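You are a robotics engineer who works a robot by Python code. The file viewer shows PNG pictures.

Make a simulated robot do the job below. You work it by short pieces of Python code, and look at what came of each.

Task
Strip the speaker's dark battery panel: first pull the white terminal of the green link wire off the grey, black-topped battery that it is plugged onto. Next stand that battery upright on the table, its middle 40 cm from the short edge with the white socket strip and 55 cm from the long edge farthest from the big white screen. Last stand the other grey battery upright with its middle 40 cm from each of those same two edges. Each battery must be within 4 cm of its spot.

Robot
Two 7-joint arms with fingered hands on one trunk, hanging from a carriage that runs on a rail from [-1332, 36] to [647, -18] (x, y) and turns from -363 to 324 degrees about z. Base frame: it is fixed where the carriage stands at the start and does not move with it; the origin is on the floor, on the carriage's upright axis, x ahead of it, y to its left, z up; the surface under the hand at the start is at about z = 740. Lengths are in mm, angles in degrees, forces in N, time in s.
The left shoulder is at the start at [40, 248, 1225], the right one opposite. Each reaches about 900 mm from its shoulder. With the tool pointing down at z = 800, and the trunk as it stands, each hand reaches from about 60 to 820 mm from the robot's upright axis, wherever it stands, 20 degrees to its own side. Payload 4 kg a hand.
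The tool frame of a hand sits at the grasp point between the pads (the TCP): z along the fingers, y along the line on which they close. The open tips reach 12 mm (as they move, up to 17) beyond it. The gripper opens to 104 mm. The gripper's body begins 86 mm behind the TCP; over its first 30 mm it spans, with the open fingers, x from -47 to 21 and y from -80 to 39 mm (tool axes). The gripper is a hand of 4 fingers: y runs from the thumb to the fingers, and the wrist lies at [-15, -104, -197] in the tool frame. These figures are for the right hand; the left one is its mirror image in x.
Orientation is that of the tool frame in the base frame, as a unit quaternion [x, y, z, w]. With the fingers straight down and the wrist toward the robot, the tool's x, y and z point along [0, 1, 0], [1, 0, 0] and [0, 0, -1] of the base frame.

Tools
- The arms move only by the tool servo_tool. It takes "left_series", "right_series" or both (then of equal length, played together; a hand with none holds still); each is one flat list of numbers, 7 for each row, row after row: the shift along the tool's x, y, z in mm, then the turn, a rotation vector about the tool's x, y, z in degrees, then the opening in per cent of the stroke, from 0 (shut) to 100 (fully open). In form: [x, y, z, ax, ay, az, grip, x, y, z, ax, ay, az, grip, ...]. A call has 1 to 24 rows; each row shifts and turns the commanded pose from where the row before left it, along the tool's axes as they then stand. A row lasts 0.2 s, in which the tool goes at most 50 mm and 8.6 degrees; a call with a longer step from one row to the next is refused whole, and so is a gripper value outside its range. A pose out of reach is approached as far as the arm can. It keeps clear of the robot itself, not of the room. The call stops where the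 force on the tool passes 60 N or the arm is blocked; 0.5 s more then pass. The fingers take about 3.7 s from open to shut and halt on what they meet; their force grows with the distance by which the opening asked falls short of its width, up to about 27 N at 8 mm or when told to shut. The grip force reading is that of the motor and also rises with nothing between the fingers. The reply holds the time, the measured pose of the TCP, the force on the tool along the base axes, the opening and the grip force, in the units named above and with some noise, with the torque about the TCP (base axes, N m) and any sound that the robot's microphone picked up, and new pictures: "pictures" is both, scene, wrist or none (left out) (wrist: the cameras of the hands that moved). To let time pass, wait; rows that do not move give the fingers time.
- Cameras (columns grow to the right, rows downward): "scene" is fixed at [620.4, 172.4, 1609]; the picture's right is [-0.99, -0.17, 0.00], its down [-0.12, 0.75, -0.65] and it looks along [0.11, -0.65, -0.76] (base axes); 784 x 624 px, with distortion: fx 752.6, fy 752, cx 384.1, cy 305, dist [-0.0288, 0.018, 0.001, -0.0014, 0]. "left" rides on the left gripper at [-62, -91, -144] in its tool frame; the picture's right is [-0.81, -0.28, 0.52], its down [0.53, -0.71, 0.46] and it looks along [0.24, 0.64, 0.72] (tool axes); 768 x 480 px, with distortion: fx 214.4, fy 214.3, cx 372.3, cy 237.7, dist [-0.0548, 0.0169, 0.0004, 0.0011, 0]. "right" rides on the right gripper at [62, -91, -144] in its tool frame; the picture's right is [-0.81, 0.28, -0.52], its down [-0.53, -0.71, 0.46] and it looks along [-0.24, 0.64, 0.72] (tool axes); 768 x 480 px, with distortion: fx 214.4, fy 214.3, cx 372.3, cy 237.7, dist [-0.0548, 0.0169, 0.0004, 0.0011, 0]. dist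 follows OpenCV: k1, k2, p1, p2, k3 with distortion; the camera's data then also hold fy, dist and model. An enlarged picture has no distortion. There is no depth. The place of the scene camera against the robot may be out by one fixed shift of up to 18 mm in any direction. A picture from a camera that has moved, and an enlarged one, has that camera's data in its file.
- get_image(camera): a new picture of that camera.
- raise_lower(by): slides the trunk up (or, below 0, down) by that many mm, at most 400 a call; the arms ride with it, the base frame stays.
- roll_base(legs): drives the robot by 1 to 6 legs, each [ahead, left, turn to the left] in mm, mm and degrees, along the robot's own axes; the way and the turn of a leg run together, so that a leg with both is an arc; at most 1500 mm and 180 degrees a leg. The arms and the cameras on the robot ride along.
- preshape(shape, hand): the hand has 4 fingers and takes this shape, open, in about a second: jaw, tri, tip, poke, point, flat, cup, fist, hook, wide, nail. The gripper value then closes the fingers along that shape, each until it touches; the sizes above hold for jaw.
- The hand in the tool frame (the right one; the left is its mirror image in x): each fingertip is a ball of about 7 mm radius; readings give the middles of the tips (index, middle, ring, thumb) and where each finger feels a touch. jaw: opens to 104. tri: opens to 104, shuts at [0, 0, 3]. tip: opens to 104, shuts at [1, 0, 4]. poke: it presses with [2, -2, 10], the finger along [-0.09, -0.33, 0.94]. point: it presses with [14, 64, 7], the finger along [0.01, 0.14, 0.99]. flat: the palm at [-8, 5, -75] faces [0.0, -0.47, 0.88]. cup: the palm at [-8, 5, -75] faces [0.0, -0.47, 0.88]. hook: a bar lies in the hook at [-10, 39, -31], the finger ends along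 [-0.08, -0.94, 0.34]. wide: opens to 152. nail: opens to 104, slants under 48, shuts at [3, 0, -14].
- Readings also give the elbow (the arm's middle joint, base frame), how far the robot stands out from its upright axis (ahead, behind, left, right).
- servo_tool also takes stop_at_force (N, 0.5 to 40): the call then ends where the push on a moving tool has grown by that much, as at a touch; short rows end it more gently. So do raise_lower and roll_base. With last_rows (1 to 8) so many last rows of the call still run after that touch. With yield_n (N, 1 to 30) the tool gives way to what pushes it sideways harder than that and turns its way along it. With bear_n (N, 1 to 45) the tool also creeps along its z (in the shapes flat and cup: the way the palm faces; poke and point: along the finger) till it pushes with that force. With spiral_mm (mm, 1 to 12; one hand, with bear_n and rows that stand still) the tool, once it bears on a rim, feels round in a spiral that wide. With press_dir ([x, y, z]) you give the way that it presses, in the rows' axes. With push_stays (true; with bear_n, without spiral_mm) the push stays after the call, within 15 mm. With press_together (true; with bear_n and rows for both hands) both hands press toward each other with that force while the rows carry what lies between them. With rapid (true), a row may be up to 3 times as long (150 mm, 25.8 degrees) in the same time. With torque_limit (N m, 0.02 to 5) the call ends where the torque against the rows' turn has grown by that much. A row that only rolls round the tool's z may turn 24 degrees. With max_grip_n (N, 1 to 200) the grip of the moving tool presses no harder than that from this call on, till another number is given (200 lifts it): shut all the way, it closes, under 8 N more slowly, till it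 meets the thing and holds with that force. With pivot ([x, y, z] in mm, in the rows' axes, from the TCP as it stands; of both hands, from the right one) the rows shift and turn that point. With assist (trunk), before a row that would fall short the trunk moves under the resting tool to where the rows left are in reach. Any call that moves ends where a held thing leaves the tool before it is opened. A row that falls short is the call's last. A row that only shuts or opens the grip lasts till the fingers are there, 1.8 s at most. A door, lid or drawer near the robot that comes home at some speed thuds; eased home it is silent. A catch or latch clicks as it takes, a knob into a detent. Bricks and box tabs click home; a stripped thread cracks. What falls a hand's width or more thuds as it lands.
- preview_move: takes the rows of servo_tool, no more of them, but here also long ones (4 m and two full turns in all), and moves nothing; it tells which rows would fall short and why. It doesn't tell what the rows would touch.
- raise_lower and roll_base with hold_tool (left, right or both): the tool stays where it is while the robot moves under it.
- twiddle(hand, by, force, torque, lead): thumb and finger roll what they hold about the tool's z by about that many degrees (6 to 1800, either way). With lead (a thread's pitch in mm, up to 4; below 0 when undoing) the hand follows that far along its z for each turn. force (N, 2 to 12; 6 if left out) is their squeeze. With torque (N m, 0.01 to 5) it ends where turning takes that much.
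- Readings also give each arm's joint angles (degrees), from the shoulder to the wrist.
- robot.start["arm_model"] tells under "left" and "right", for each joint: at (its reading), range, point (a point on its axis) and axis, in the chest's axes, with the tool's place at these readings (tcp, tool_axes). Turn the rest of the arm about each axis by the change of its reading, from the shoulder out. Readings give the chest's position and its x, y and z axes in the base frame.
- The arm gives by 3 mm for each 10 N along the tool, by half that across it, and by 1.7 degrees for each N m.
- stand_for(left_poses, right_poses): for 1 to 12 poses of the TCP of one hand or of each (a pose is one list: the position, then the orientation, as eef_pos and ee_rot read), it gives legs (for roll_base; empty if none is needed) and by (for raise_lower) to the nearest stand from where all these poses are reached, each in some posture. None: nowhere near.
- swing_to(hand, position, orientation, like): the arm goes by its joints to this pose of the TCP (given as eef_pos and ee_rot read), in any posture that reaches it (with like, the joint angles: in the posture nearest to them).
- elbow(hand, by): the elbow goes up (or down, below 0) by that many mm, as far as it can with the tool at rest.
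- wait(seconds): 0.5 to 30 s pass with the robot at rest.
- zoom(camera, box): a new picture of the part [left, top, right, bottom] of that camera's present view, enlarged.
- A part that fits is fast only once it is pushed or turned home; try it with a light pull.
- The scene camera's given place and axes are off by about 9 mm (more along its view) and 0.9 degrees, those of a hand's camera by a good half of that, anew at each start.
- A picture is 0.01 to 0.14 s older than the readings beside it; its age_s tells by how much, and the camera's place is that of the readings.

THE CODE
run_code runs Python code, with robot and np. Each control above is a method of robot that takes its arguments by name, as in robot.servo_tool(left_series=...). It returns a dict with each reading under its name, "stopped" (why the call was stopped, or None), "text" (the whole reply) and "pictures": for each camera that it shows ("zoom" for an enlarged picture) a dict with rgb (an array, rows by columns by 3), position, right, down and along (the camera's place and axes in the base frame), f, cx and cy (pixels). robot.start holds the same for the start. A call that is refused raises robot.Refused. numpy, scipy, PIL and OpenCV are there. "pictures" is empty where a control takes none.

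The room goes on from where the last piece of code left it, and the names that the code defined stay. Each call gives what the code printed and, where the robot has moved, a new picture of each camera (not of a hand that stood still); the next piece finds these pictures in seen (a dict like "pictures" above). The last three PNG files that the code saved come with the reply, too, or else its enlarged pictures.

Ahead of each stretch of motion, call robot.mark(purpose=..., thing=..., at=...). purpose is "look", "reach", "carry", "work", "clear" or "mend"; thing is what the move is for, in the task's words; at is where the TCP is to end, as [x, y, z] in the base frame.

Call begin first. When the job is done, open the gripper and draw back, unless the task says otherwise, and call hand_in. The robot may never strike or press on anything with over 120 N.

Request:
begin()

```text
The code runs in /workdir/runs/start0.
time_s: 0.0
left_eef_pos: [529.0, 4.1, 1079.1]
left_ee_rot: [0.707, 0.707, 0.001, 0.001]
left_ft_force: [-0.6, -0.4, -0.5]
left_moment: [0.0, -0.02, -0.03]
left_grip_width: 103.9
left_grasp_force: 0.1
left_shape: jaw
left_fingertips: [[-5.4, 57.9, 3.3], [11.4, 58.4, 4.4], [27.8, 60.1, -0.4], [-0.4, -58.2, 2.2]]
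left_joint angles: [37.8, -15.1, -26.8, 107.4, -14.4, -114.4, 21.8]
left_elbow: [250.5, 153.3, 996.1]
right_eef_pos: [385.7, -363.0, 989.6]
right_ee_rot: [0.707, 0.707, 0.001, -0.001]
right_ft_force: [0.3, 0.0, -0.3]
right_moment: [0.02, 0.01, 0.01]
right_grip_width: 103.9
right_grasp_force: 0.1
right_shape: jaw
right_fingertips: [[6.1, 57.5, 3.1], [-10.7, 58.6, 4.1], [-28.5, 59.1, 0.0], [0.4, -59.0, 1.6]]
right_joint angles: [-20.7, 48.2, 27.3, 142.7, 48.0, -86.5, 24.1]
right_elbow: [-8.6, -498.2, 1023.0]
trunk travel left (down, up): [-347.0, 416.0]
robot x, y, heading: [-2.7, -0.2, 0.2]
stands out: [605.0, 94.0, 317.0, 581.0]
chest position: [-0.8, -0.2, 1225.0]
chest axes: [[1.0, 0.0, 0.0], [0.0, 1.0, 0.0], [0.0, 0.0, 1.0]]
at 0 s; pictures: scene, right, left
```

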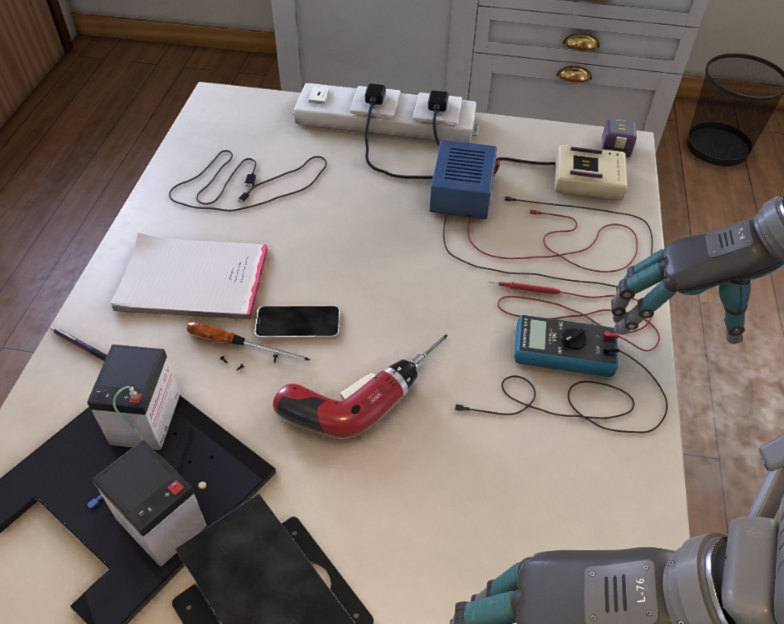

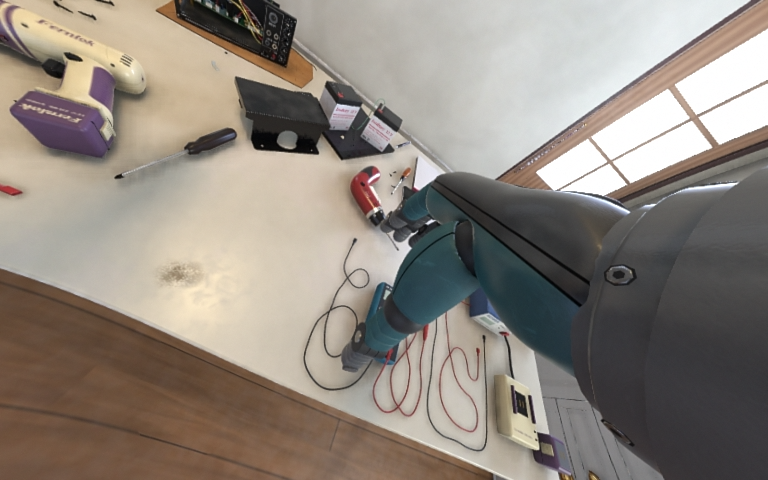

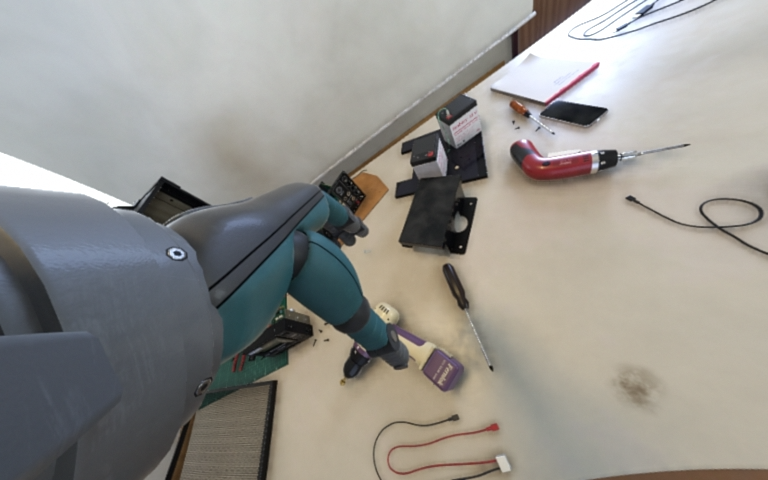

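```python
import cv2, json
from PIL import Image
st=robot.start
print(st.keys())
for k,v in st['pictures'].items():
    print(k,{a:b for a,b in v.items() if a!='rgb'})
print(json.dumps(st['arm_model'],default=str)[:3000])
z=robot.zoom(camera='scene',box=[60,320,220,480])
Image.fromarray(z['pictures']['zoom']['rgb']).save('z1.png')
Z1=z['pictures']['zoom']
print({a:b for a,b in Z1.items() if a!='rgb'},Z1['rgb'].shape)
z=robot.zoom(camera='scene',box=[60,420,230,590])
Z2=z['pictures']['zoom']
Image.fromarray(Z2['rgb']).save('z2.png')
z=robot.zoom(camera='left',box=[390,85,510,205])
Z3=z['pictures']['zoom']
Image.fromarray(Z3['rgb']).save('z3.png')
```

```text
dict_keys(['stopped', 'text', 'time_s', 'left_eef_pos', 'left_ee_rot', 'left_ft_force', 'left_moment', 'left_grip_width', 'left_grasp_force', 'left_shape', 'left_fingertips', 'left_joint angles', 'left_elbow', 'right_eef_pos', 'right_ee_rot', 'right_ft_force', 'right_moment', 'right_grip_width', 'right_grasp_force', 'right_shape', 'right_fingertips', 'right_joint angles', 'right_elbow', 'trunk travel left (down, up)', 'robot x, y, heading', 'stands out', 'chest position', 'chest axes', 'pictures', 'arm_model'])
scene {'position': array([ 620.4,  172.4, 1609. ]), 'right': array([-0.9863, -0.1652,  0.    ]), 'down': array([-0.1249,  0.7453, -0.6549]), 'along': array([ 0.1082, -0.6459, -0.7557]), 'f': 752.6, 'cx': 384.1, 'cy': 305.0, 'fy': 752.0, 'dist': array([-0.0288,  0.018 ,  0.001 , -0.0014,  0.    ]), 'model': 'radial', 'age_s': 0.072}
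right {'position': array([ 293.9, -299.6, 1132.3]), 'right': array([ 0.2748, -0.8105,  0.5173]), 'down': array([-0.7135, -0.5325, -0.4553]), 'along': array([ 0.6445, -0.244 , -0.7246]), 'f': 214.4, 'cx': 372.3, 'cy': 237.7, 'fy': 214.3, 'dist': array([-0.0548,  0.0169,  0.0004,  0.0011,  0.    ]), 'model': 'radial', 'age_s': 0.079}
left {'position': array([ 437.5,  -57. , 1221.3]), 'right': array([-0.2743, -0.8102, -0.5179]), 'down': array([-0.7136,  0.5326, -0.4551]), 'along': array([ 0.6446,  0.2447, -0.7243]), 'f': 214.4, 'cx': 372.3, 'cy': 237.7, 'fy': 214.3, 'dist': array([-0.0548,  0.0169,  0.0004,  0.0011,  0.    ]), 'model': 'radial', 'age_s': 0.067}
{"left": {"at": [37.82, -15.11, -26.82, 107.44, -14.38, -114.43, 21.76], "range": [[-66.0, 170.0], [-23.0, 147.0], [-147.0, 147.0], [2.0, 144.0], [-164.0, 164.0], [-115.0, 115.0], [-172.0, 172.0]], "point": [[40.0, 176.5, 0.0], [40.0, 248.3, 0.0], [97.6, 222.9, -74.2], [251.5, 150.3, -227.8], [322.7, 100.7, -149.8], [424.6, 20.0, 50.8], [457.7, 20.0, 6.9]], "axis": [[0.0, -1.0, 0.0], [0.79, 0.0, 0.6131], [-0.5919, 0.2607, 0.7627], [-0.4991, -0.8616, -0.0928], [-0.4264, 0.3374, -0.8393], [-0.2961, -0.9288, -0.223], [-0.6019, 0.0001, 0.7986]], "slides": [false, false, false, false, false, false, false], "tcp": [529.0, 5.0, -146.5], "tool_axes": [[0.0, 1.0, -0.0001], [1.0, 0.0, 0.0001], [0.0001, -0.0001, -1.0]]}, "right": {"at": [-20.65, 48.23, 27.26, 142.68, 47.99, -86.51, 24.13], "range": [[-66.0, 170.0], [-23.0, 147.0], [-147.0, 147.0], [2.0, 144.0], [-164.0, 164.0], [-115.0, 115.0], [-172.0, 172.0]], "point": [[40.0, -176.5, 0.0], [40.0, -248.3, 0.0], [17.1, -320.9, -60.7], [-7.0, -499.7, -202.1], [97.9, -475.1, -157.4], [280.6, -377.6, -38.0], [313.7, -377.6, -81.9]], "axis": [[0.0, -1.0, 0.0], [-0.9357, 0.0, 0.3527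], [-0.2349, -0.7458, -0.6233], [-0.1947, -0.5922, 0.7819], [0.7642, 0.4081, 0.4994], [0.3266, -0.9126, 0.246], [0.6017, 0.0, -0.7987]], "slides": [false, false, false, false, false, false, false], "tcp": [385.0, -362.6, -235.2], "tool_axes": [[0.0, 1.0, 0.0], [1.0, 0.0, -0.0001], [-0.0001, 0.0, -1.0]]}}
{'position': array([ 620.4,  172.4, 1609. ]), 'right': array([-0.9863, -0.1652,  0.    ]), 'down': array([-0.1249,  0.7453, -0.6549]), 'along': array([ 0.1082, -0.6459, -0.7557]), 'f': 2947.2, 'cx': 1350.1, 'cy': -58.4, 'age_s': 0.072} (630, 784, 3)
at 0 s; pictures: z1.png, z2.png, z3.png
```

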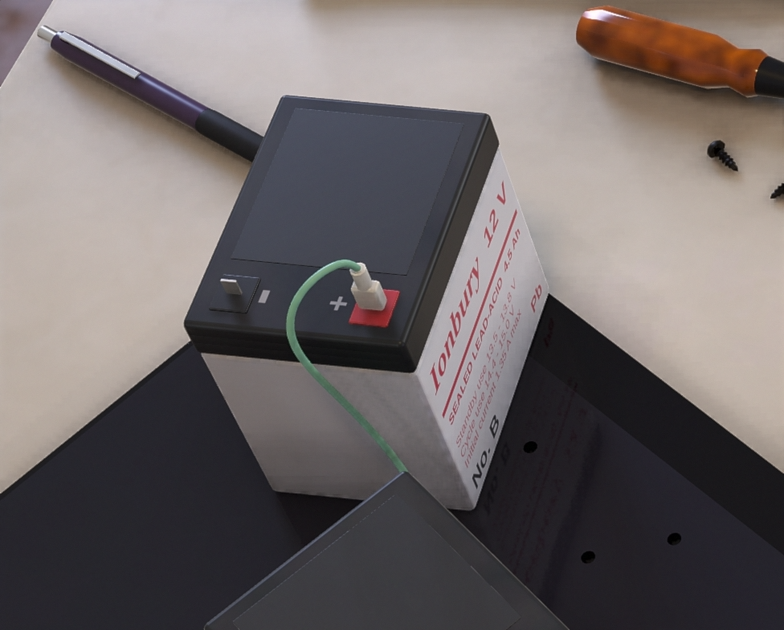

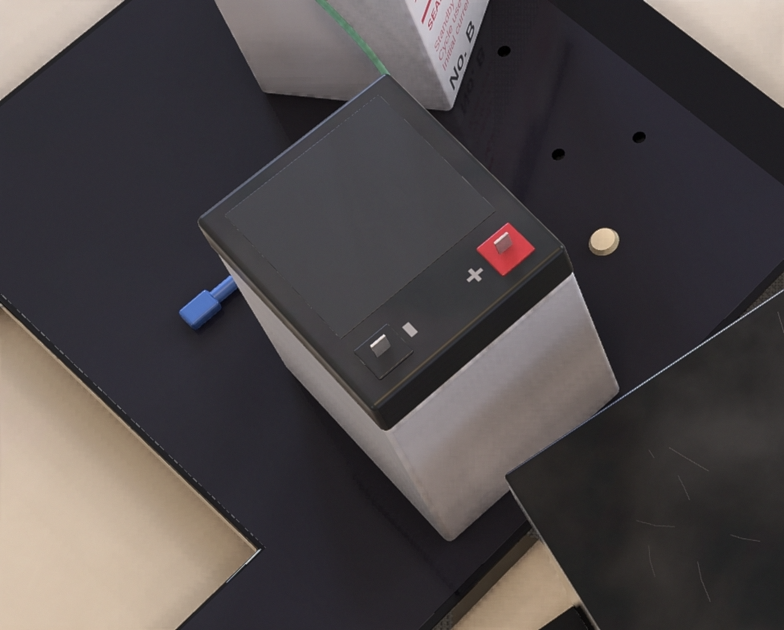

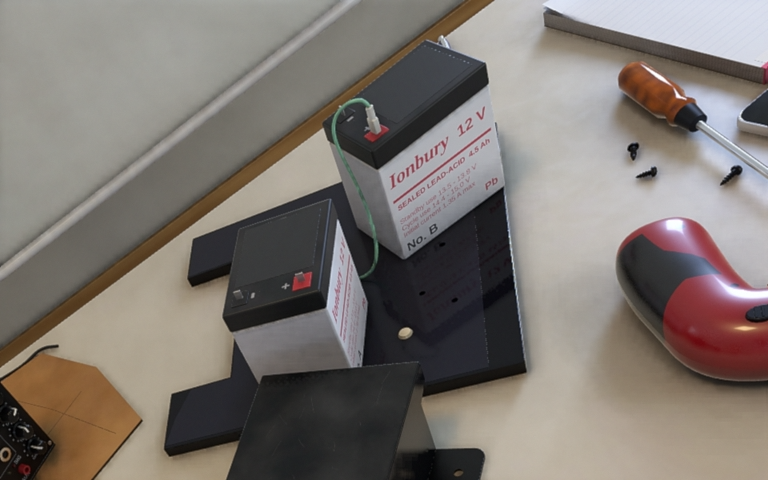

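```python
def zoom(cam,box,name=None):
    z=robot.zoom(camera=cam,box=box)['pictures']['zoom']
    if name: Image.fromarray(z['rgb']).save(name)
    return z
Z4=zoom('right',[310,70,420,170],'z4.png')
Z5=zoom('scene',[105,370,165,420],'z5.png')
Z6=zoom('left',[425,90,490,150],'z6.png')
for Z in (Z2,Z3,Z4,Z5,Z6): print({a:b for a,b in Z.items() if a in('f','cx','cy')},Z['rgb'].shape)
```

```text
{'f': 2764.5, 'cx': 1273.0, 'cy': -422.9} (630, 784, 3)
{'f': 817.0, 'cx': 78.1, 'cy': 604.7} (480, 768, 3)
{'f': 975.5, 'cx': 419.3, 'cy': 789.7} (480, 768, 3)
{'f': 9436.0, 'cx': 3520.3, 'cy': -815.7} (630, 784, 3)
{'f': 1605.6, 'cx': -271.0, 'cy': 1145.2} (480, 768, 3)
at 0 s; pictures: z4.png, z5.png, z6.png
```

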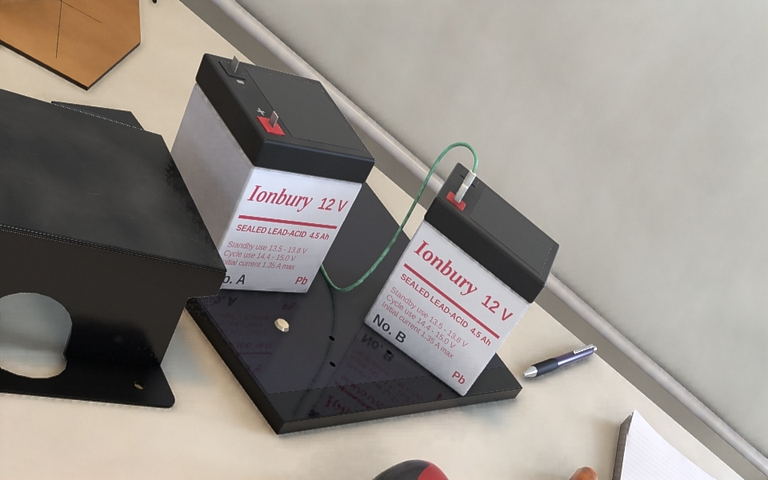

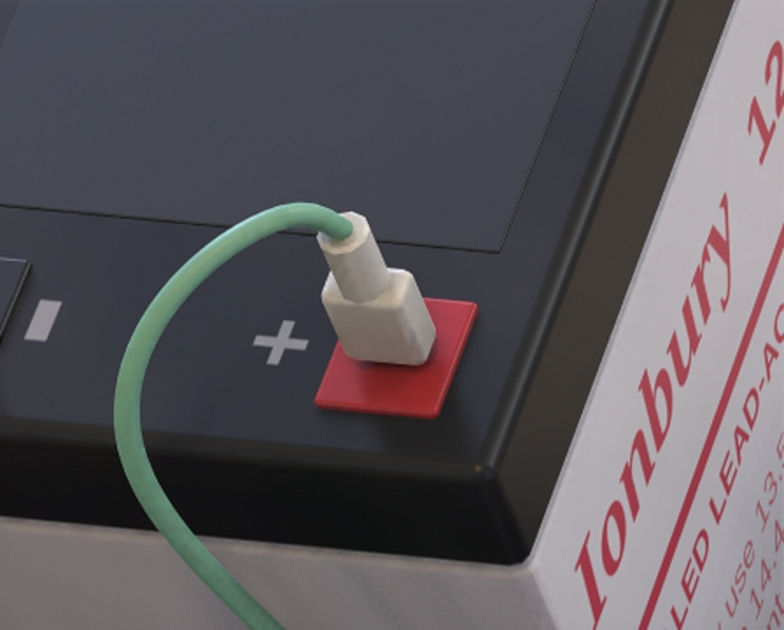

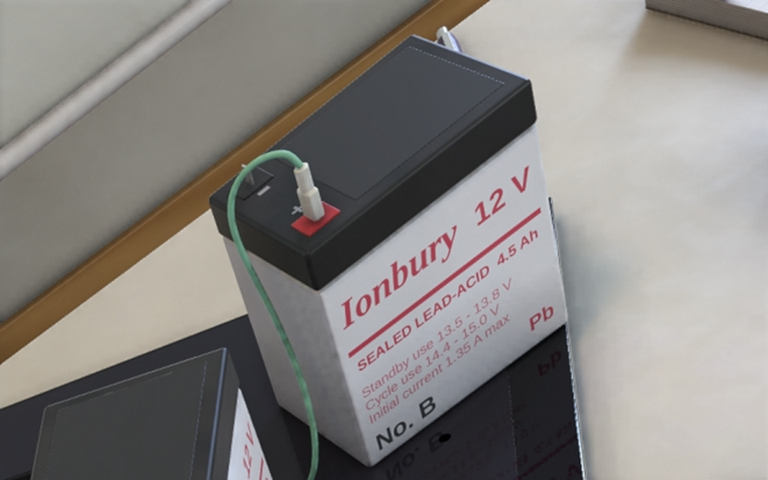

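```python
np.set_printoptions(precision=1,suppress=True)
def ray(P,u,v):
    f=P['f'];fy=P.get('fy',f)
    if 'dist' in P and P['dist'] is not None:
        K=np.array([[f,0,P['cx']],[0,fy,P['cy']],[0,0,1.]])
        x,y=cv2.undistortPointsIter(np.array([[[u,v]]],float),K,np.array(P['dist'],float),None,None,(3,100,1e-9))[0,0]
    else: x=(u-P['cx'])/f;y=(v-P['cy'])/fy
    d=np.array(P['right'])*x+np.array(P['down'])*y+np.array(P['along'])
    return np.array(P['position'],float),d/np.linalg.norm(d)
def onz(P,u,v,z):
    o,d=ray(P,u,v);return o+d*(z-o[2])/d[2]
def tri(*obs):
    A=np.zeros((3,3));b=np.zeros(3);R=[ray(*o) for o in obs]
    for o,d in R:
        M=np.eye(3)-np.outer(d,d);A+=M;b+=M@o
    p=np.linalg.solve(A,b)
    return p,np.array([np.linalg.norm(np.cross(p-o,d)) for o,d in R])
def proj(P,p):
    q=np.array(p,float)-P['position'];x,y,z=q@P['right'],q@P['down'],q@P['along']
    x/=z;y/=z
    if 'dist' in P:
        k1,k2,p1,p2,k3=P['dist'];r=x*x+y*y;s=1+k1*r+k2*r*r+k3*r**3
        x,y=x*s+2*p1*x*y+p2*(r+2*x*x),y*s+p1*(r+2*y*y)+2*p2*x*y
    return np.array([P['f']*x+P['cx'],P.get('fy',P['f'])*y+P['cy']])
S0,L0,R0=[st['pictures'][k] for k in('scene','left','right')]
pts={
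'term_top':[(Z5,342,228),(Z6,302,166),(Z4,471,173)],
'B_top_+near':[(Z1,408,345),(Z6,311,257),(Z4,439,197)],
'B_top_far_label':[(Z1,488,114),(Z6,530,80),(Z4,547,279)],
'B_top_far_back':[(Z1,284,96),(Z6,414,36),(Z4,559,245)],
'B_top_-':[(Z1,185,324),(Z6,210,199),(Z4,459,163)],
'B_bot_+':[(Z1,472,511),(Z6,370,466),(Z4,364,322)],
'B_bot_far':[(Z1,550,294),(Z6,567,322),(Z4,463,396)],
'A_top_+':[(Z2,564,246),(Z3,326,290),(Z4,263,141)],
'A_top_-':[(Z2,379,408),(Z3,223,316),(Z4,205,53)],
'A_top_farlabel':[(Z2,386,73),(Z3,331,199),(Z4,375,160)],
'A_top_farback':[(Z2,199,221),(Z3,238,229),(Z4,319,81)],
'peg':[(Z2,603,241),(Z3,405,332),(Z4,282,323)],
}
for k,o in pts.items():
    print(k,*tri(*o),'| hands',*tri(*o[1:]))
for n,uv in dict(c_far=(198,82),c_near=(654,132),near2=(689,530),far2=(0,406),far3=(100,247)).items():
    print(n,onz(S0,*uv,740))
```

```text
term_top [ 995.4 -270.2  871.4] [8.6 8.9 2.9] | hands [ 988.1 -266.   871.9] [4.8 4.8]
B_top_+near [ 980.6 -259.7  850.7] [ 7.7 10.6  4.1] | hands [ 974.1 -256.   851.4] [6.9 6.9]
B_top_far_label [ 987.3 -347.2  851.8] [ 7.5 11.1  4.9] | hands [ 977.6 -342.1  854. ] [7.4 7.4]
B_top_far_back [1056.9 -344.9  848.9] [ 7.7 10.2  3.9] | hands [1048.2 -340.1  850.2] [6.5 6.5]
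B_top_- [1051.1 -256.   849.4] [7.9 9.9 3.4] | hands [1044.9 -252.3  849.7] [6.1 6.1]
B_bot_+ [ 984.1 -259.9  748.9] [8.6 9.5 2.5] | hands [ 979.3 -256.   749.1] [5.4 5.4]
B_bot_far [ 989.7 -348.1  747.2] [ 7.6 10.   3.4] | hands [ 985.  -344.1  747.5] [6.4 6.4]
A_top_+ [ 888.5 -170.1  851. ] [9.  8.7 3.8] | hands [ 876.1 -167.   855.3] [4. 4.]
A_top_- [ 924.7 -112.   853. ] [8.3 8.3 2. ] | hands [ 920.6 -108.9  852.5] [4.3 4.3]
A_top_farlabel [ 964.7 -217.2  850.9] [8.6 9.3 2.8] | hands [ 958.4 -213.5  851.3] [5.2 5.2]
A_top_farback [1001.1 -159.5  851.6] [8.3 8.9 2.2] | hands [ 997.7 -156.2  850.6] [5. 5.]
peg [ 913.3 -219.4  751.5] [9.  9.  2.2] | hands [ 908.5 -215.6  751.7] [4.7 4.7]
c_far [ 1224.9 -1109.3   740. ]
c_near [  305.3 -1091.2   740. ]
near2 [ 317.6 -273.6  740. ]
far2 [1235.  -302.1  740. ]
far3 [1225.8 -618.   740. ]
at 0 s; pictures: none, as the robot has not moved
```

```python
Z7=zoom('scene',[590,240,770,380],'z7.png')
Z8=zoom('right',[320,190,460,390],'z8.png')
Z9=zoom('left',[310,190,450,390],'z9.png')
```

```text
at 0 s; pictures: z7.png, z8.png, z9.png
```

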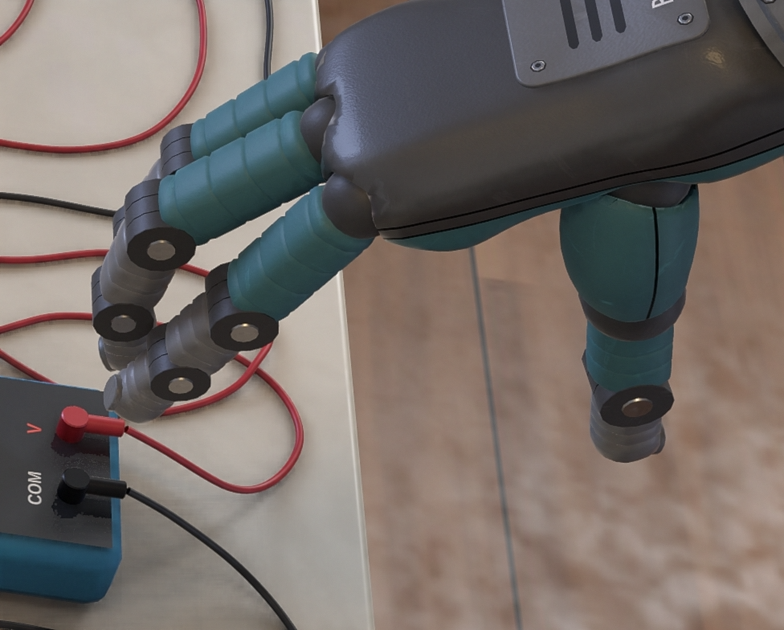

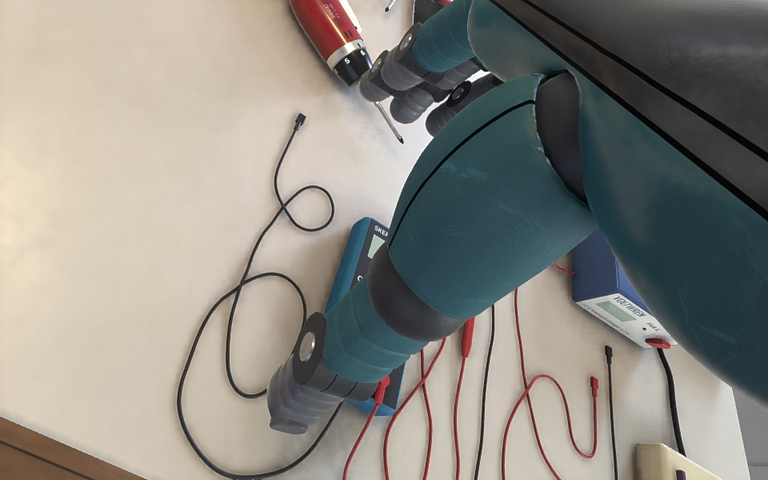

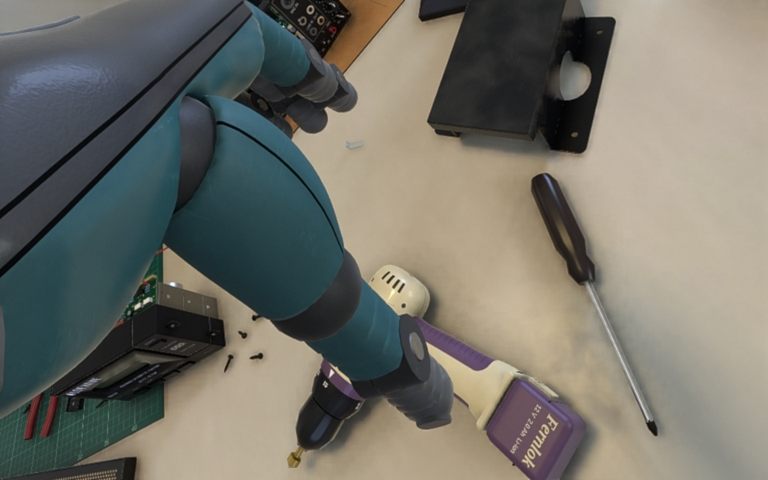

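```python
Z10=zoom('scene',[170,220,490,450],'z10.png')
Z11=zoom('left',[480,40,720,210],'z11.png')
Z12=zoom('right',[330,130,450,260],'z12.png')
```

```text
at 0 s; pictures: z10.png, z11.png, z12.png
```

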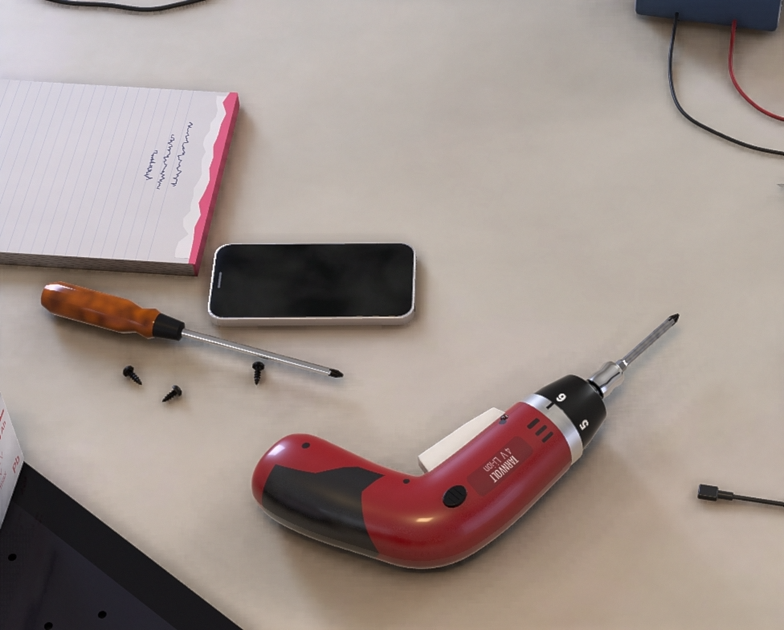

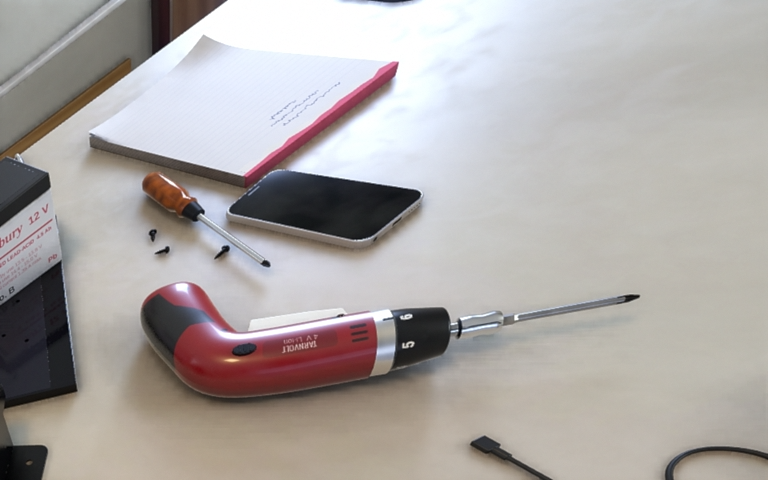

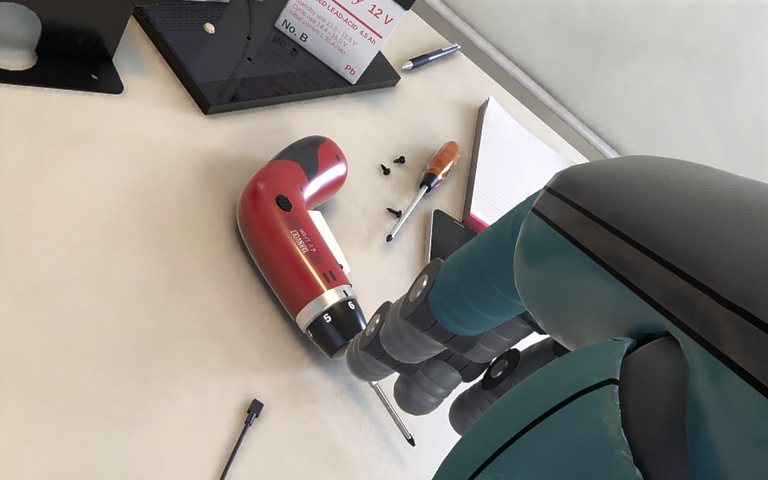

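```python
Z13=zoom('scene',[420,90,680,300],'z13.png')
Z14=zoom('right',[420,290,600,480],'z14.png')
Z15=zoom('left',[500,0,768,140],'z15.png')
```

```text
at 0 s; pictures: z13.png, z14.png, z15.png
```

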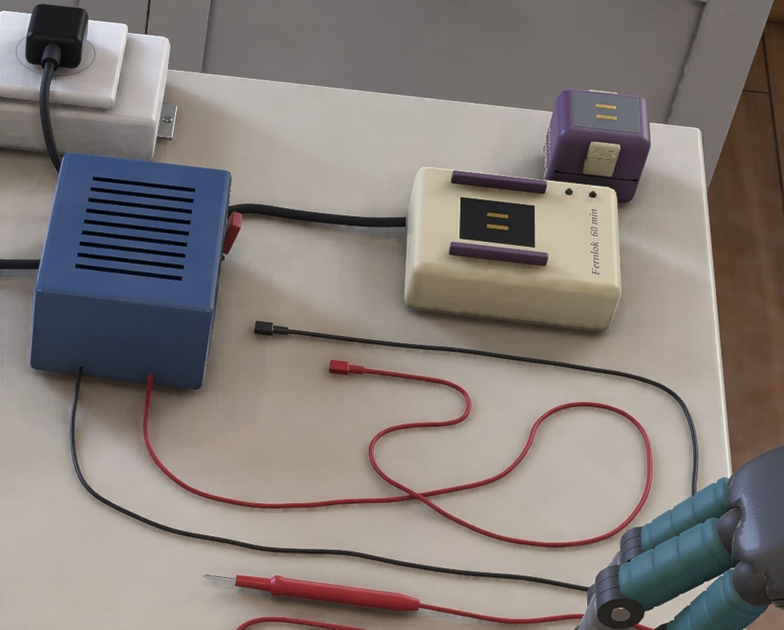

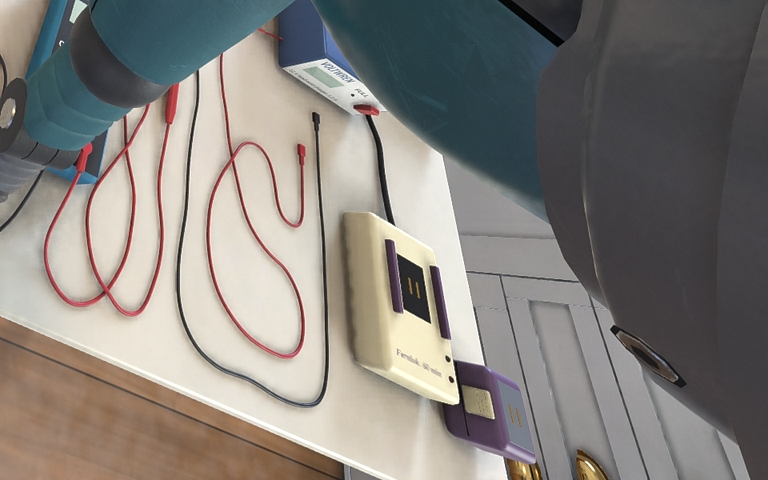

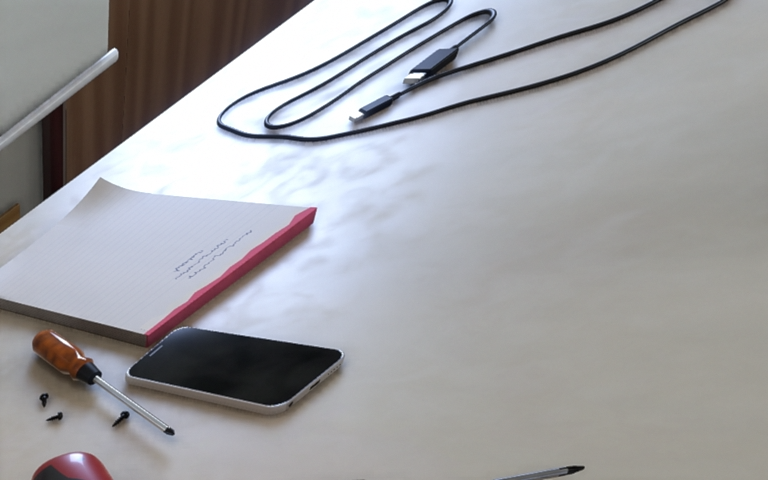

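```python
from scipy.spatial.transform import Rotation as Rot
from scipy.optimize import least_squares
def tag(P,c): P['cam']=c; return P
for P in (S0,Z1,Z2,Z5,Z7,Z10,Z13): tag(P,'scene')
for P in (L0,Z3,Z6,Z9,Z11,Z15): tag(P,'left')
for P in (R0,Z4,Z8,Z12,Z14): tag(P,'right')
def zoom(cam,box,name=None):
    z=robot.zoom(camera=cam,box=[int(round(b)) for b in box])['pictures']['zoom']
    if name: Image.fromarray(z['rgb']).save(name)
    return tag(z,cam)
COR={c:np.zeros(6) for c in('scene','left','right')}
def cor(P,C=None):
    c=(C or COR)[P['cam']]
    R=np.array([P['right'],P['down'],P['along']]).T
    Q={k:v for k,v in P.items()}
    Q['position']=np.array(P['position'])+R@c[:3]
    R2=R@Rot.from_rotvec(np.radians(c[3:])).as_matrix()
    Q['right'],Q['down'],Q['along']=R2.T
    return Q
pts.update({
'drilltip':[(Z10,678,314),(Z11,640,296),(Z12,414,446)],
'sdtip':[(Z10,343,375),(Z11,270,266),(Z12,387,242)],
'blkterm':[(Z10,708,492),(Z11,485,443),(Z12,256,407)],
'screw1':[(Z10,129,371),(Z11,153,232),(Z12,402,159)],
'screw2':[(Z10,176,391),(Z11,166,249),(Z12,387,171)],
'screw3':[(Z10,258,367),(Z11,226,249),(Z12,398,213)],
'drillbtn':[(Z10,455,496),(Z11,243,349),(Z12,284,203)],
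'nbcorner':[(Z10,238,93),(Z11,398,62)],
'chblk':[(Z13,263,327),(Z14,316,117)],
'chred':[(Z13,339,367),(Z14,301,149)],
'led1':[(Z13,569,191),(Z14,448,358)],
'led2':[(Z13,593,194),(Z14,451,379)],
'cross':[(Z13,414,495),(Z14,233,158)],
'bigsd':[(Z9,656,435),(R0,114.5,178)],
'stain':[(L0,635,386),(R0,180,273)],
})
def toolR(r,h): return Rot.from_quat(r[h+'_ee_rot']).as_matrix()
def tipw(r,h,i): return np.array(r[h+'_eef_pos'])+toolR(r,h)@np.array(r[h+'_fingertips'][i])
known=[(Z7,135,398,tipw(st,'right',0)),(Z7,122,348,tipw(st,'right',1)),(Z7,625,438,tipw(st,'right',3)),
(Z12,366,359,tipw(st,'right',0)),(Z12,414,394,tipw(st,'right',1)),(Z8,290,408,tipw(st,'right',3)),
(Z9,342,97,tipw(st,'left',0)),(Z9,312,118,tipw(st,'left',1)),(Z9,430,404,tipw(st,'left',3))]
for P,u,v,p in known: print(P['cam'],(u,v),proj(P,p))
zpri={'screw1':743,'screw2':743,'screw3':743,'blkterm':743,'chblk':743,'chred':743,'stain':740}
def BA(pts,known,zpri,zs=2.):
    names=list(pts);cams=['scene','left','right']
    x0=np.concatenate([np.zeros(19)]+[tri(*pts[n])[0] for n in names])
    def res(x):
        C={c:x[6*i:6*i+6] for i,c in enumerate(cams)};r=[]
        r+=list(C['scene']/np.array([7,7,10,.6,.6,.6]))
        for c in cams[1:]: r+=list(C[c]/np.array([3,3,4,.35,.35,.35]))
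        r.append(x[18]/zs)
        cache={}
        def cc(P):
            if id(P) not in cache: cache[id(P)]=cor(P,C)
            return cache[id(P)]
        for i,n in enumerate(names):
            p=x[19+3*i:22+3*i]
            for P,u,v in pts[n]:
                d=np.linalg.norm(p-P['position']);s=np.hypot(1.2,0.6*P['f']/d)*(3 if n=='stain' else 1)
                r+=list((proj(cc(P),p)-[u,v])/s)
            if n in zpri: r.append((p[2]-zpri[n]-x[18])/1.2)
        for P,u,v,p in known:
            d=np.linalg.norm(p-P['position'])
            r+=list((proj(cc(P),p)-[u,v])/(1.5*P['f']/d))
        return np.array(r)
    s=least_squares(res,x0,loss='soft_l1')
    C={c:s.x[6*i:6*i+6] for i,c in enumerate(cams)}
    return C,{n:s.x[19+3*i:22+3*i] for i,n in enumerate(names)},s
COR,W,s=BA(pts,known,zpri)
np.set_printoptions(precision=2)
print(COR,s.x[18],s.cost,len(s.fun))
def T(*obs): return tri(*[(cor(P),u,v) for P,u,v in obs])
for n in W: print(n,W[n],T(*pts[n])[1])
for P,u,v,p in known: print(P['cam'],(u,v),proj(cor(P),p))
```

```text
scene (135, 398) [181.3 437.8]
scene (122, 348) [172.4 387.7]
scene (625, 438) [672.4 478.1]
right (366, 359) [362.  363.7]
right (414, 394) [407.9 395. ]
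right (290, 408) [289.6 382.6]
left (342, 97) [340.4  87.6]
left (312, 118) [311.  108.9]
left (430, 404) [424.7 377.7]
{'scene': array([ 0.54,  4.79, -4.08, -0.27,  0.56,  0.23]), 'left': array([-1.95, -2.81, -1.46,  0.4 ,  0.43,  0.05]), 'right': array([ 0.08, -0.15,  7.65, -0.01, -0.26,  0.16])} 0.9489778375407195 24.27719799709576 190
term_top [ 987.6  -270.66  873.06] [0.85 0.59 1.39]
B_top_+near [ 972.59 -259.35  852.12] [0.38 1.12 1.5 ]
B_top_far_label [ 977.85 -345.99  853.79] [0.37 1.42 1.27]
B_top_far_back [1046.61 -344.    851.27] [0.41 0.39 0.41]
B_top_- [1042.76 -256.36  850.97] [0.13 0.27 0.15]
B_bot_+ [ 975.6  -259.58  752.31] [0.29 0.32 0.1 ]
B_bot_far [ 978.78 -346.03  752.1 ] [0.86 0.21 0.69]
A_top_+ [ 884.14 -170.25  851.92] [1.09 2.02 1.38]
A_top_- [ 920.6  -113.29  852.61] [0.64 0.71 0.59]
A_top_farlabel [ 957.99 -217.76  852.07] [0.3  0.21 0.17]
A_top_farback [ 995.32 -160.88  851.88] [0.41 0.84 0.55]
peg [ 906.5  -219.42  754.03] [0.28 0.39 0.13]
drilltip [ 630.12 -496.52  765.13] [0.28 0.16 0.28]
sdtip [ 817.45 -432.73  750.18] [0.21 0.43 0.44]
blkterm [ 601.97 -390.66  744.31] [0.38 0.37 0.29]
screw1 [ 942.52 -420.26  743.97] [0.14 0.31 0.39]
screw2 [ 911.67 -410.99  743.82] [0.17 0.42 0.27]
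screw3 [ 868.85 -435.24  743.88] [0.35 0.56 0.4 ]
drillbtn [ 734.02 -339.14  786.19] [0.6  0.94 0.44]
nbcorner [ 935.38 -645.04  752.81] [0.01 0.01]
chblk [ 557.43 -829.98  743.92] [0.2 0.2]
chred [ 512.96 -802.29  744.09] [0.16 0.16]
led1 [ 385.96 -942.74  777.43] [0.13 0.13]
led2 [ 371.78 -943.04  776.73] [0.09 0.09]
cross [ 469.48 -707.82  742.36] [0.15 0.15]
bigsd [450.27 -18.3  754.11] [0.02 0.02]
stain [ 377.77 -173.58  740.97] [0.05 0.05]
scene (135, 398) [139.19 397.86]
scene (122, 348) [130.46 348.52]
scene (625, 438) [623.88 435.35]
right (366, 359) [366.78 362.8 ]
right (414, 394) [414.42 395.02]
right (290, 408) [289.41 398.59]
left (342, 97) [341.34  97.76]
left (312, 118) [311.96 118.81]
left (430, 404) [427.62 389.09]
at 0 s; pictures: none, as the robot has not moved
```

```python
ZT=741.
def O(P,u,v,z): return onz(cor(P),u,v,z)
Za=zoom('scene',[170,60,290,156],'za.png')
Zb=zoom('scene',[620,400,740,540],'zb.png')
print('near corner',O(Z13,701,127,ZT),'short',O(Z13,170,69,ZT),O(Z13,540,110,ZT),'long',O(Z13,730,470,ZT),O(Z7,373,628,ZT),O(Z7,319,0,ZT))
print('right cam long',O(Z14,0,318,ZT),O(Z14,345,464,ZT),O(R0,0,268,ZT),'short',O(Z14,443,156,ZT),O(Z14,485,362,ZT))
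print('left cam long',O(L0,768,471,ZT),O(L0,600,474,ZT))
Rr=toolR(st,'right');pr=np.array(st['right_eef_pos'])
def intool(P,u,v,x,R,p):
    o,d=ray(cor(P),u,v);o=R.T@(o-p);d=R.T@d
    return o+d*(x-o[0])/d[0]
for n,(u,v,x) in dict(mcp=(350,205,11),pip=(245,331,18),dip=(180,384,15),tip=(139,398,6),mmcp=(325,125,-11),mpip=(161,249,-2),mdip=(123,323,-3),thip=(637,407,9),thmcp=(635,315,3),thbase=(630,200,5)).items():
    print(n,intool(Z7,u,v,x,Rr,pr))
print('blue',O(Z2,197,311,755),O(Z2,232,286,755))
for n,uv in dict(a=(275,470),b=(180,394),c=(37,497),d=(108,569),e=(71,605)).items(): print('panel',n,O(S0,*uv,752))
print('bracket',T((Z2,506,475),(Z3,262,376)),T((S0,258,494),(Z3,420,362),(Z4,226,270)))
print('term base',T((Z5,397,357),(Z6,316,220),(Z4,456,201)))
print('neg',T((Z1,231,284),(Z6,250,166)))
```

```text
near corner [  289.74 -1071.99   741.  ] short [  630.37 -1079.54   741.  ] [  391.15 -1073.6    741.  ] long [ 297.64 -756.42  741.  ] [ 303.13 -481.95  741.  ] [ 295.76 -779.95  741.  ]
right cam long [ 299.81 -510.59  741.  ] [ 292.74 -841.08  741.  ] [311.97 -47.5  741.  ] short [  609.98 -1079.49   741.  ] [  407.22 -1076.47   741.  ]
left cam long [ 308.29 -202.26  741.  ] [315.47 -68.9  741.  ]
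mcp [ 11.    30.25 -77.84]
pip [ 18.    43.81 -39.09]
dip [ 15.    52.37 -14.08]
tip [ 6.   57.48  3.3 ]
mmcp [-11.    34.73 -80.66]
mpip [ -2.    62.95 -42.44]
mdip [ -3.    64.97 -13.55]
thip [  9.   -53.7  -18.94]
thmcp [  3.   -45.24 -44.26]
thbase [  5.   -30.08 -83.63]
blue [1030.71 -173.15  755.  ] [1022.85 -183.46  755.  ]
panel a [ 822.61 -255.32  752.  ]
panel b [ 978.91 -346.53  752.  ]
panel c [1103.06 -172.26  752.  ]
panel d [ 981.43 -100.73  752.  ]
panel e [1006.42  -55.08  752.  ]
bracket (array([ 890.86, -113.67,  814.14]), array([0.19, 0.19])) (array([ 819.92, -192.3 ,  812.1 ]), array([0.31, 0.39, 0.14]))
term base (array([ 987.4 , -270.23,  852.5 ]), array([0.16, 0.28, 0.14]))
neg (array([1030.8 , -268.82,  858.76]), array([0.7, 0.7]))
at 0 s; pictures: za.png, zb.png
```

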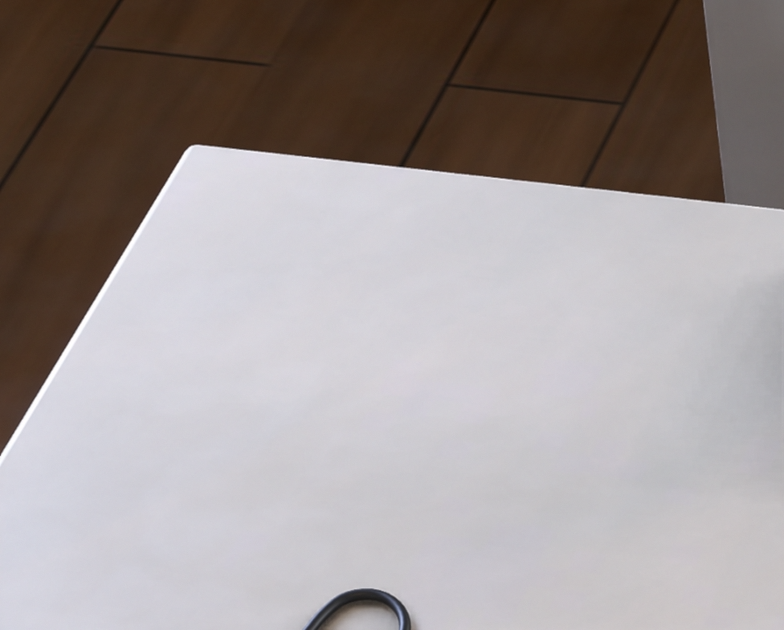

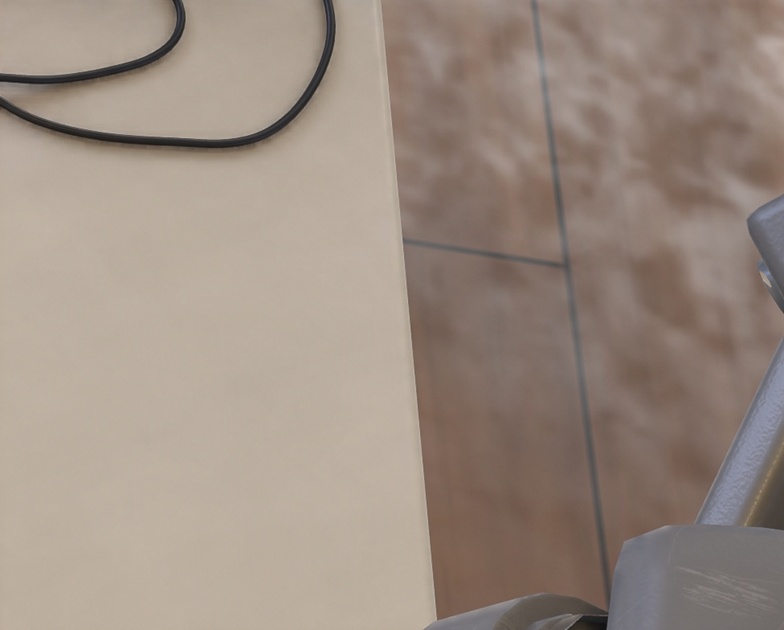

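```python
sh=np.array([O(Z13,701,127,ZT),O(Z13,170,69,ZT),O(Z13,540,110,ZT),O(Za,195,145,ZT),O(Za,783,209,ZT)])
lg=np.array([O(Z13,701,127,ZT),O(Z13,730,470,ZT),O(Z7,373,628,ZT),O(Zb,381,0,ZT),O(Zb,436,618,ZT),O(R0,0,268,ZT),O(Z14,0,318,ZT)])
a=np.polyfit(sh[:,0],sh[:,1],1);b=np.polyfit(lg[:,1],lg[:,0],1)
print(sh,lg,np.degrees(a[0]),np.degrees(b[0]))
def spot(ds,dl):
    return np.linalg.solve([[-a[0],1],[1,-b[0]]],[a[1]+ds*np.hypot(1,a[0]),b[1]+dl*np.hypot(1,b[0])])
SP1,SP2=spot(400,550),spot(400,400);print(SP1,SP2)
im=S0['rgb'].copy()
for s_ in (SP1,SP2):
    q=np.array([proj(cor(S0),[s_[0]+dx,s_[1]+dy,ZT]) for dx,dy in((-35,-45),(35,-45),(35,45),(-35,45))]).astype(np.int32)
    cv2.polylines(im,[q],True,(255,0,0),1)
Image.fromarray(im).save('spots.png')
Zc=zoom('scene',[640,420,784,624],'zc.png')
Zd=zoom('scene',[430,480,784,624],'zd.png')
# wire
wz4=np.array([(473,170),(476,158),(472,148),(462,144),(450,148),(438,162),(425,185),(410,212),(396,238),(380,260),(362,279),(345,290),(333,286),(322,268)],float)
wz1=np.array([(358,267),(345,263),(330,267),(312,280),(298,298),(291,320),(293,343),(303,362),(325,385),(355,415),(385,446),(404,472)],float)
def dens(w,n=40): return np.concatenate([np.linspace(w[i],w[i+1],n) for i in range(len(w)-1)])
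wz6=dens(np.array([(300,164),(292,156),(280,154),(262,158),(245,172),(234,190),(231,212),(237,240),(252,275),(270,310),(290,350),(305,390),(314,430),(315,462),(311,479)],float),10)
for u,v in wz1:
    best=min(((T((Z1,u,v),(Z6,*w))) for w in wz6),key=lambda t:t[1].sum()+0.3*np.min(np.linalg.norm(dens(wz4,8)-proj(cor(Z4),t[0]),axis=1)))
    print(best)
```

```text
[[  289.74 -1071.99   741.  ]
 [  630.37 -1079.54   741.  ]
 [  391.15 -1073.6    741.  ]
 [ 1196.7  -1092.33   741.  ]
 [ 1006.46 -1088.23   741.  ]] [[  289.74 -1071.99   741.  ]
 [  297.64  -756.42   741.  ]
 [  303.13  -481.95   741.  ]
 [  303.05  -452.47   741.  ]
 [  307.65  -250.73   741.  ]
 [  311.97   -47.5    741.  ]
 [  299.81  -510.59   741.  ]] -1.3098424398130135 1.2238803787862866
[ 848.26 -684.36] [ 698.3  -680.93]
(array([ 985.47, -268.62,  877.38]), array([0.07, 0.07]))
(array([ 989.28, -268.59,  878.39]), array([0.21, 0.21]))
(array([ 992.86, -266.45,  879.1 ]), array([0.1, 0.1]))
(array([ 995.79, -260.57,  880.26]), array([0.18, 0.18]))
(array([ 998.55, -255.03,  878.  ]), array([0.03, 0.03]))
(array([1000.23, -250.21,  872.89]), array([0.09, 0.09]))
(array([1001.18, -247.74,  863.79]), array([0.21, 0.21]))
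(array([ 999.87, -246.65,  855.6 ]), array([0.09, 0.09]))
(array([ 995.99, -246.41,  844.11]), array([0.11, 0.11]))
(array([ 992.03, -247.94,  825.37]), array([0.2, 0.2]))
(array([ 986.38, -247.83,  809.37]), array([0.11, 0.11]))
(array([ 984.  , -247.69,  794.06]), array([0.13, 0.13]))
at 0 s; pictures: spots.png, zc.png, zd.png
```

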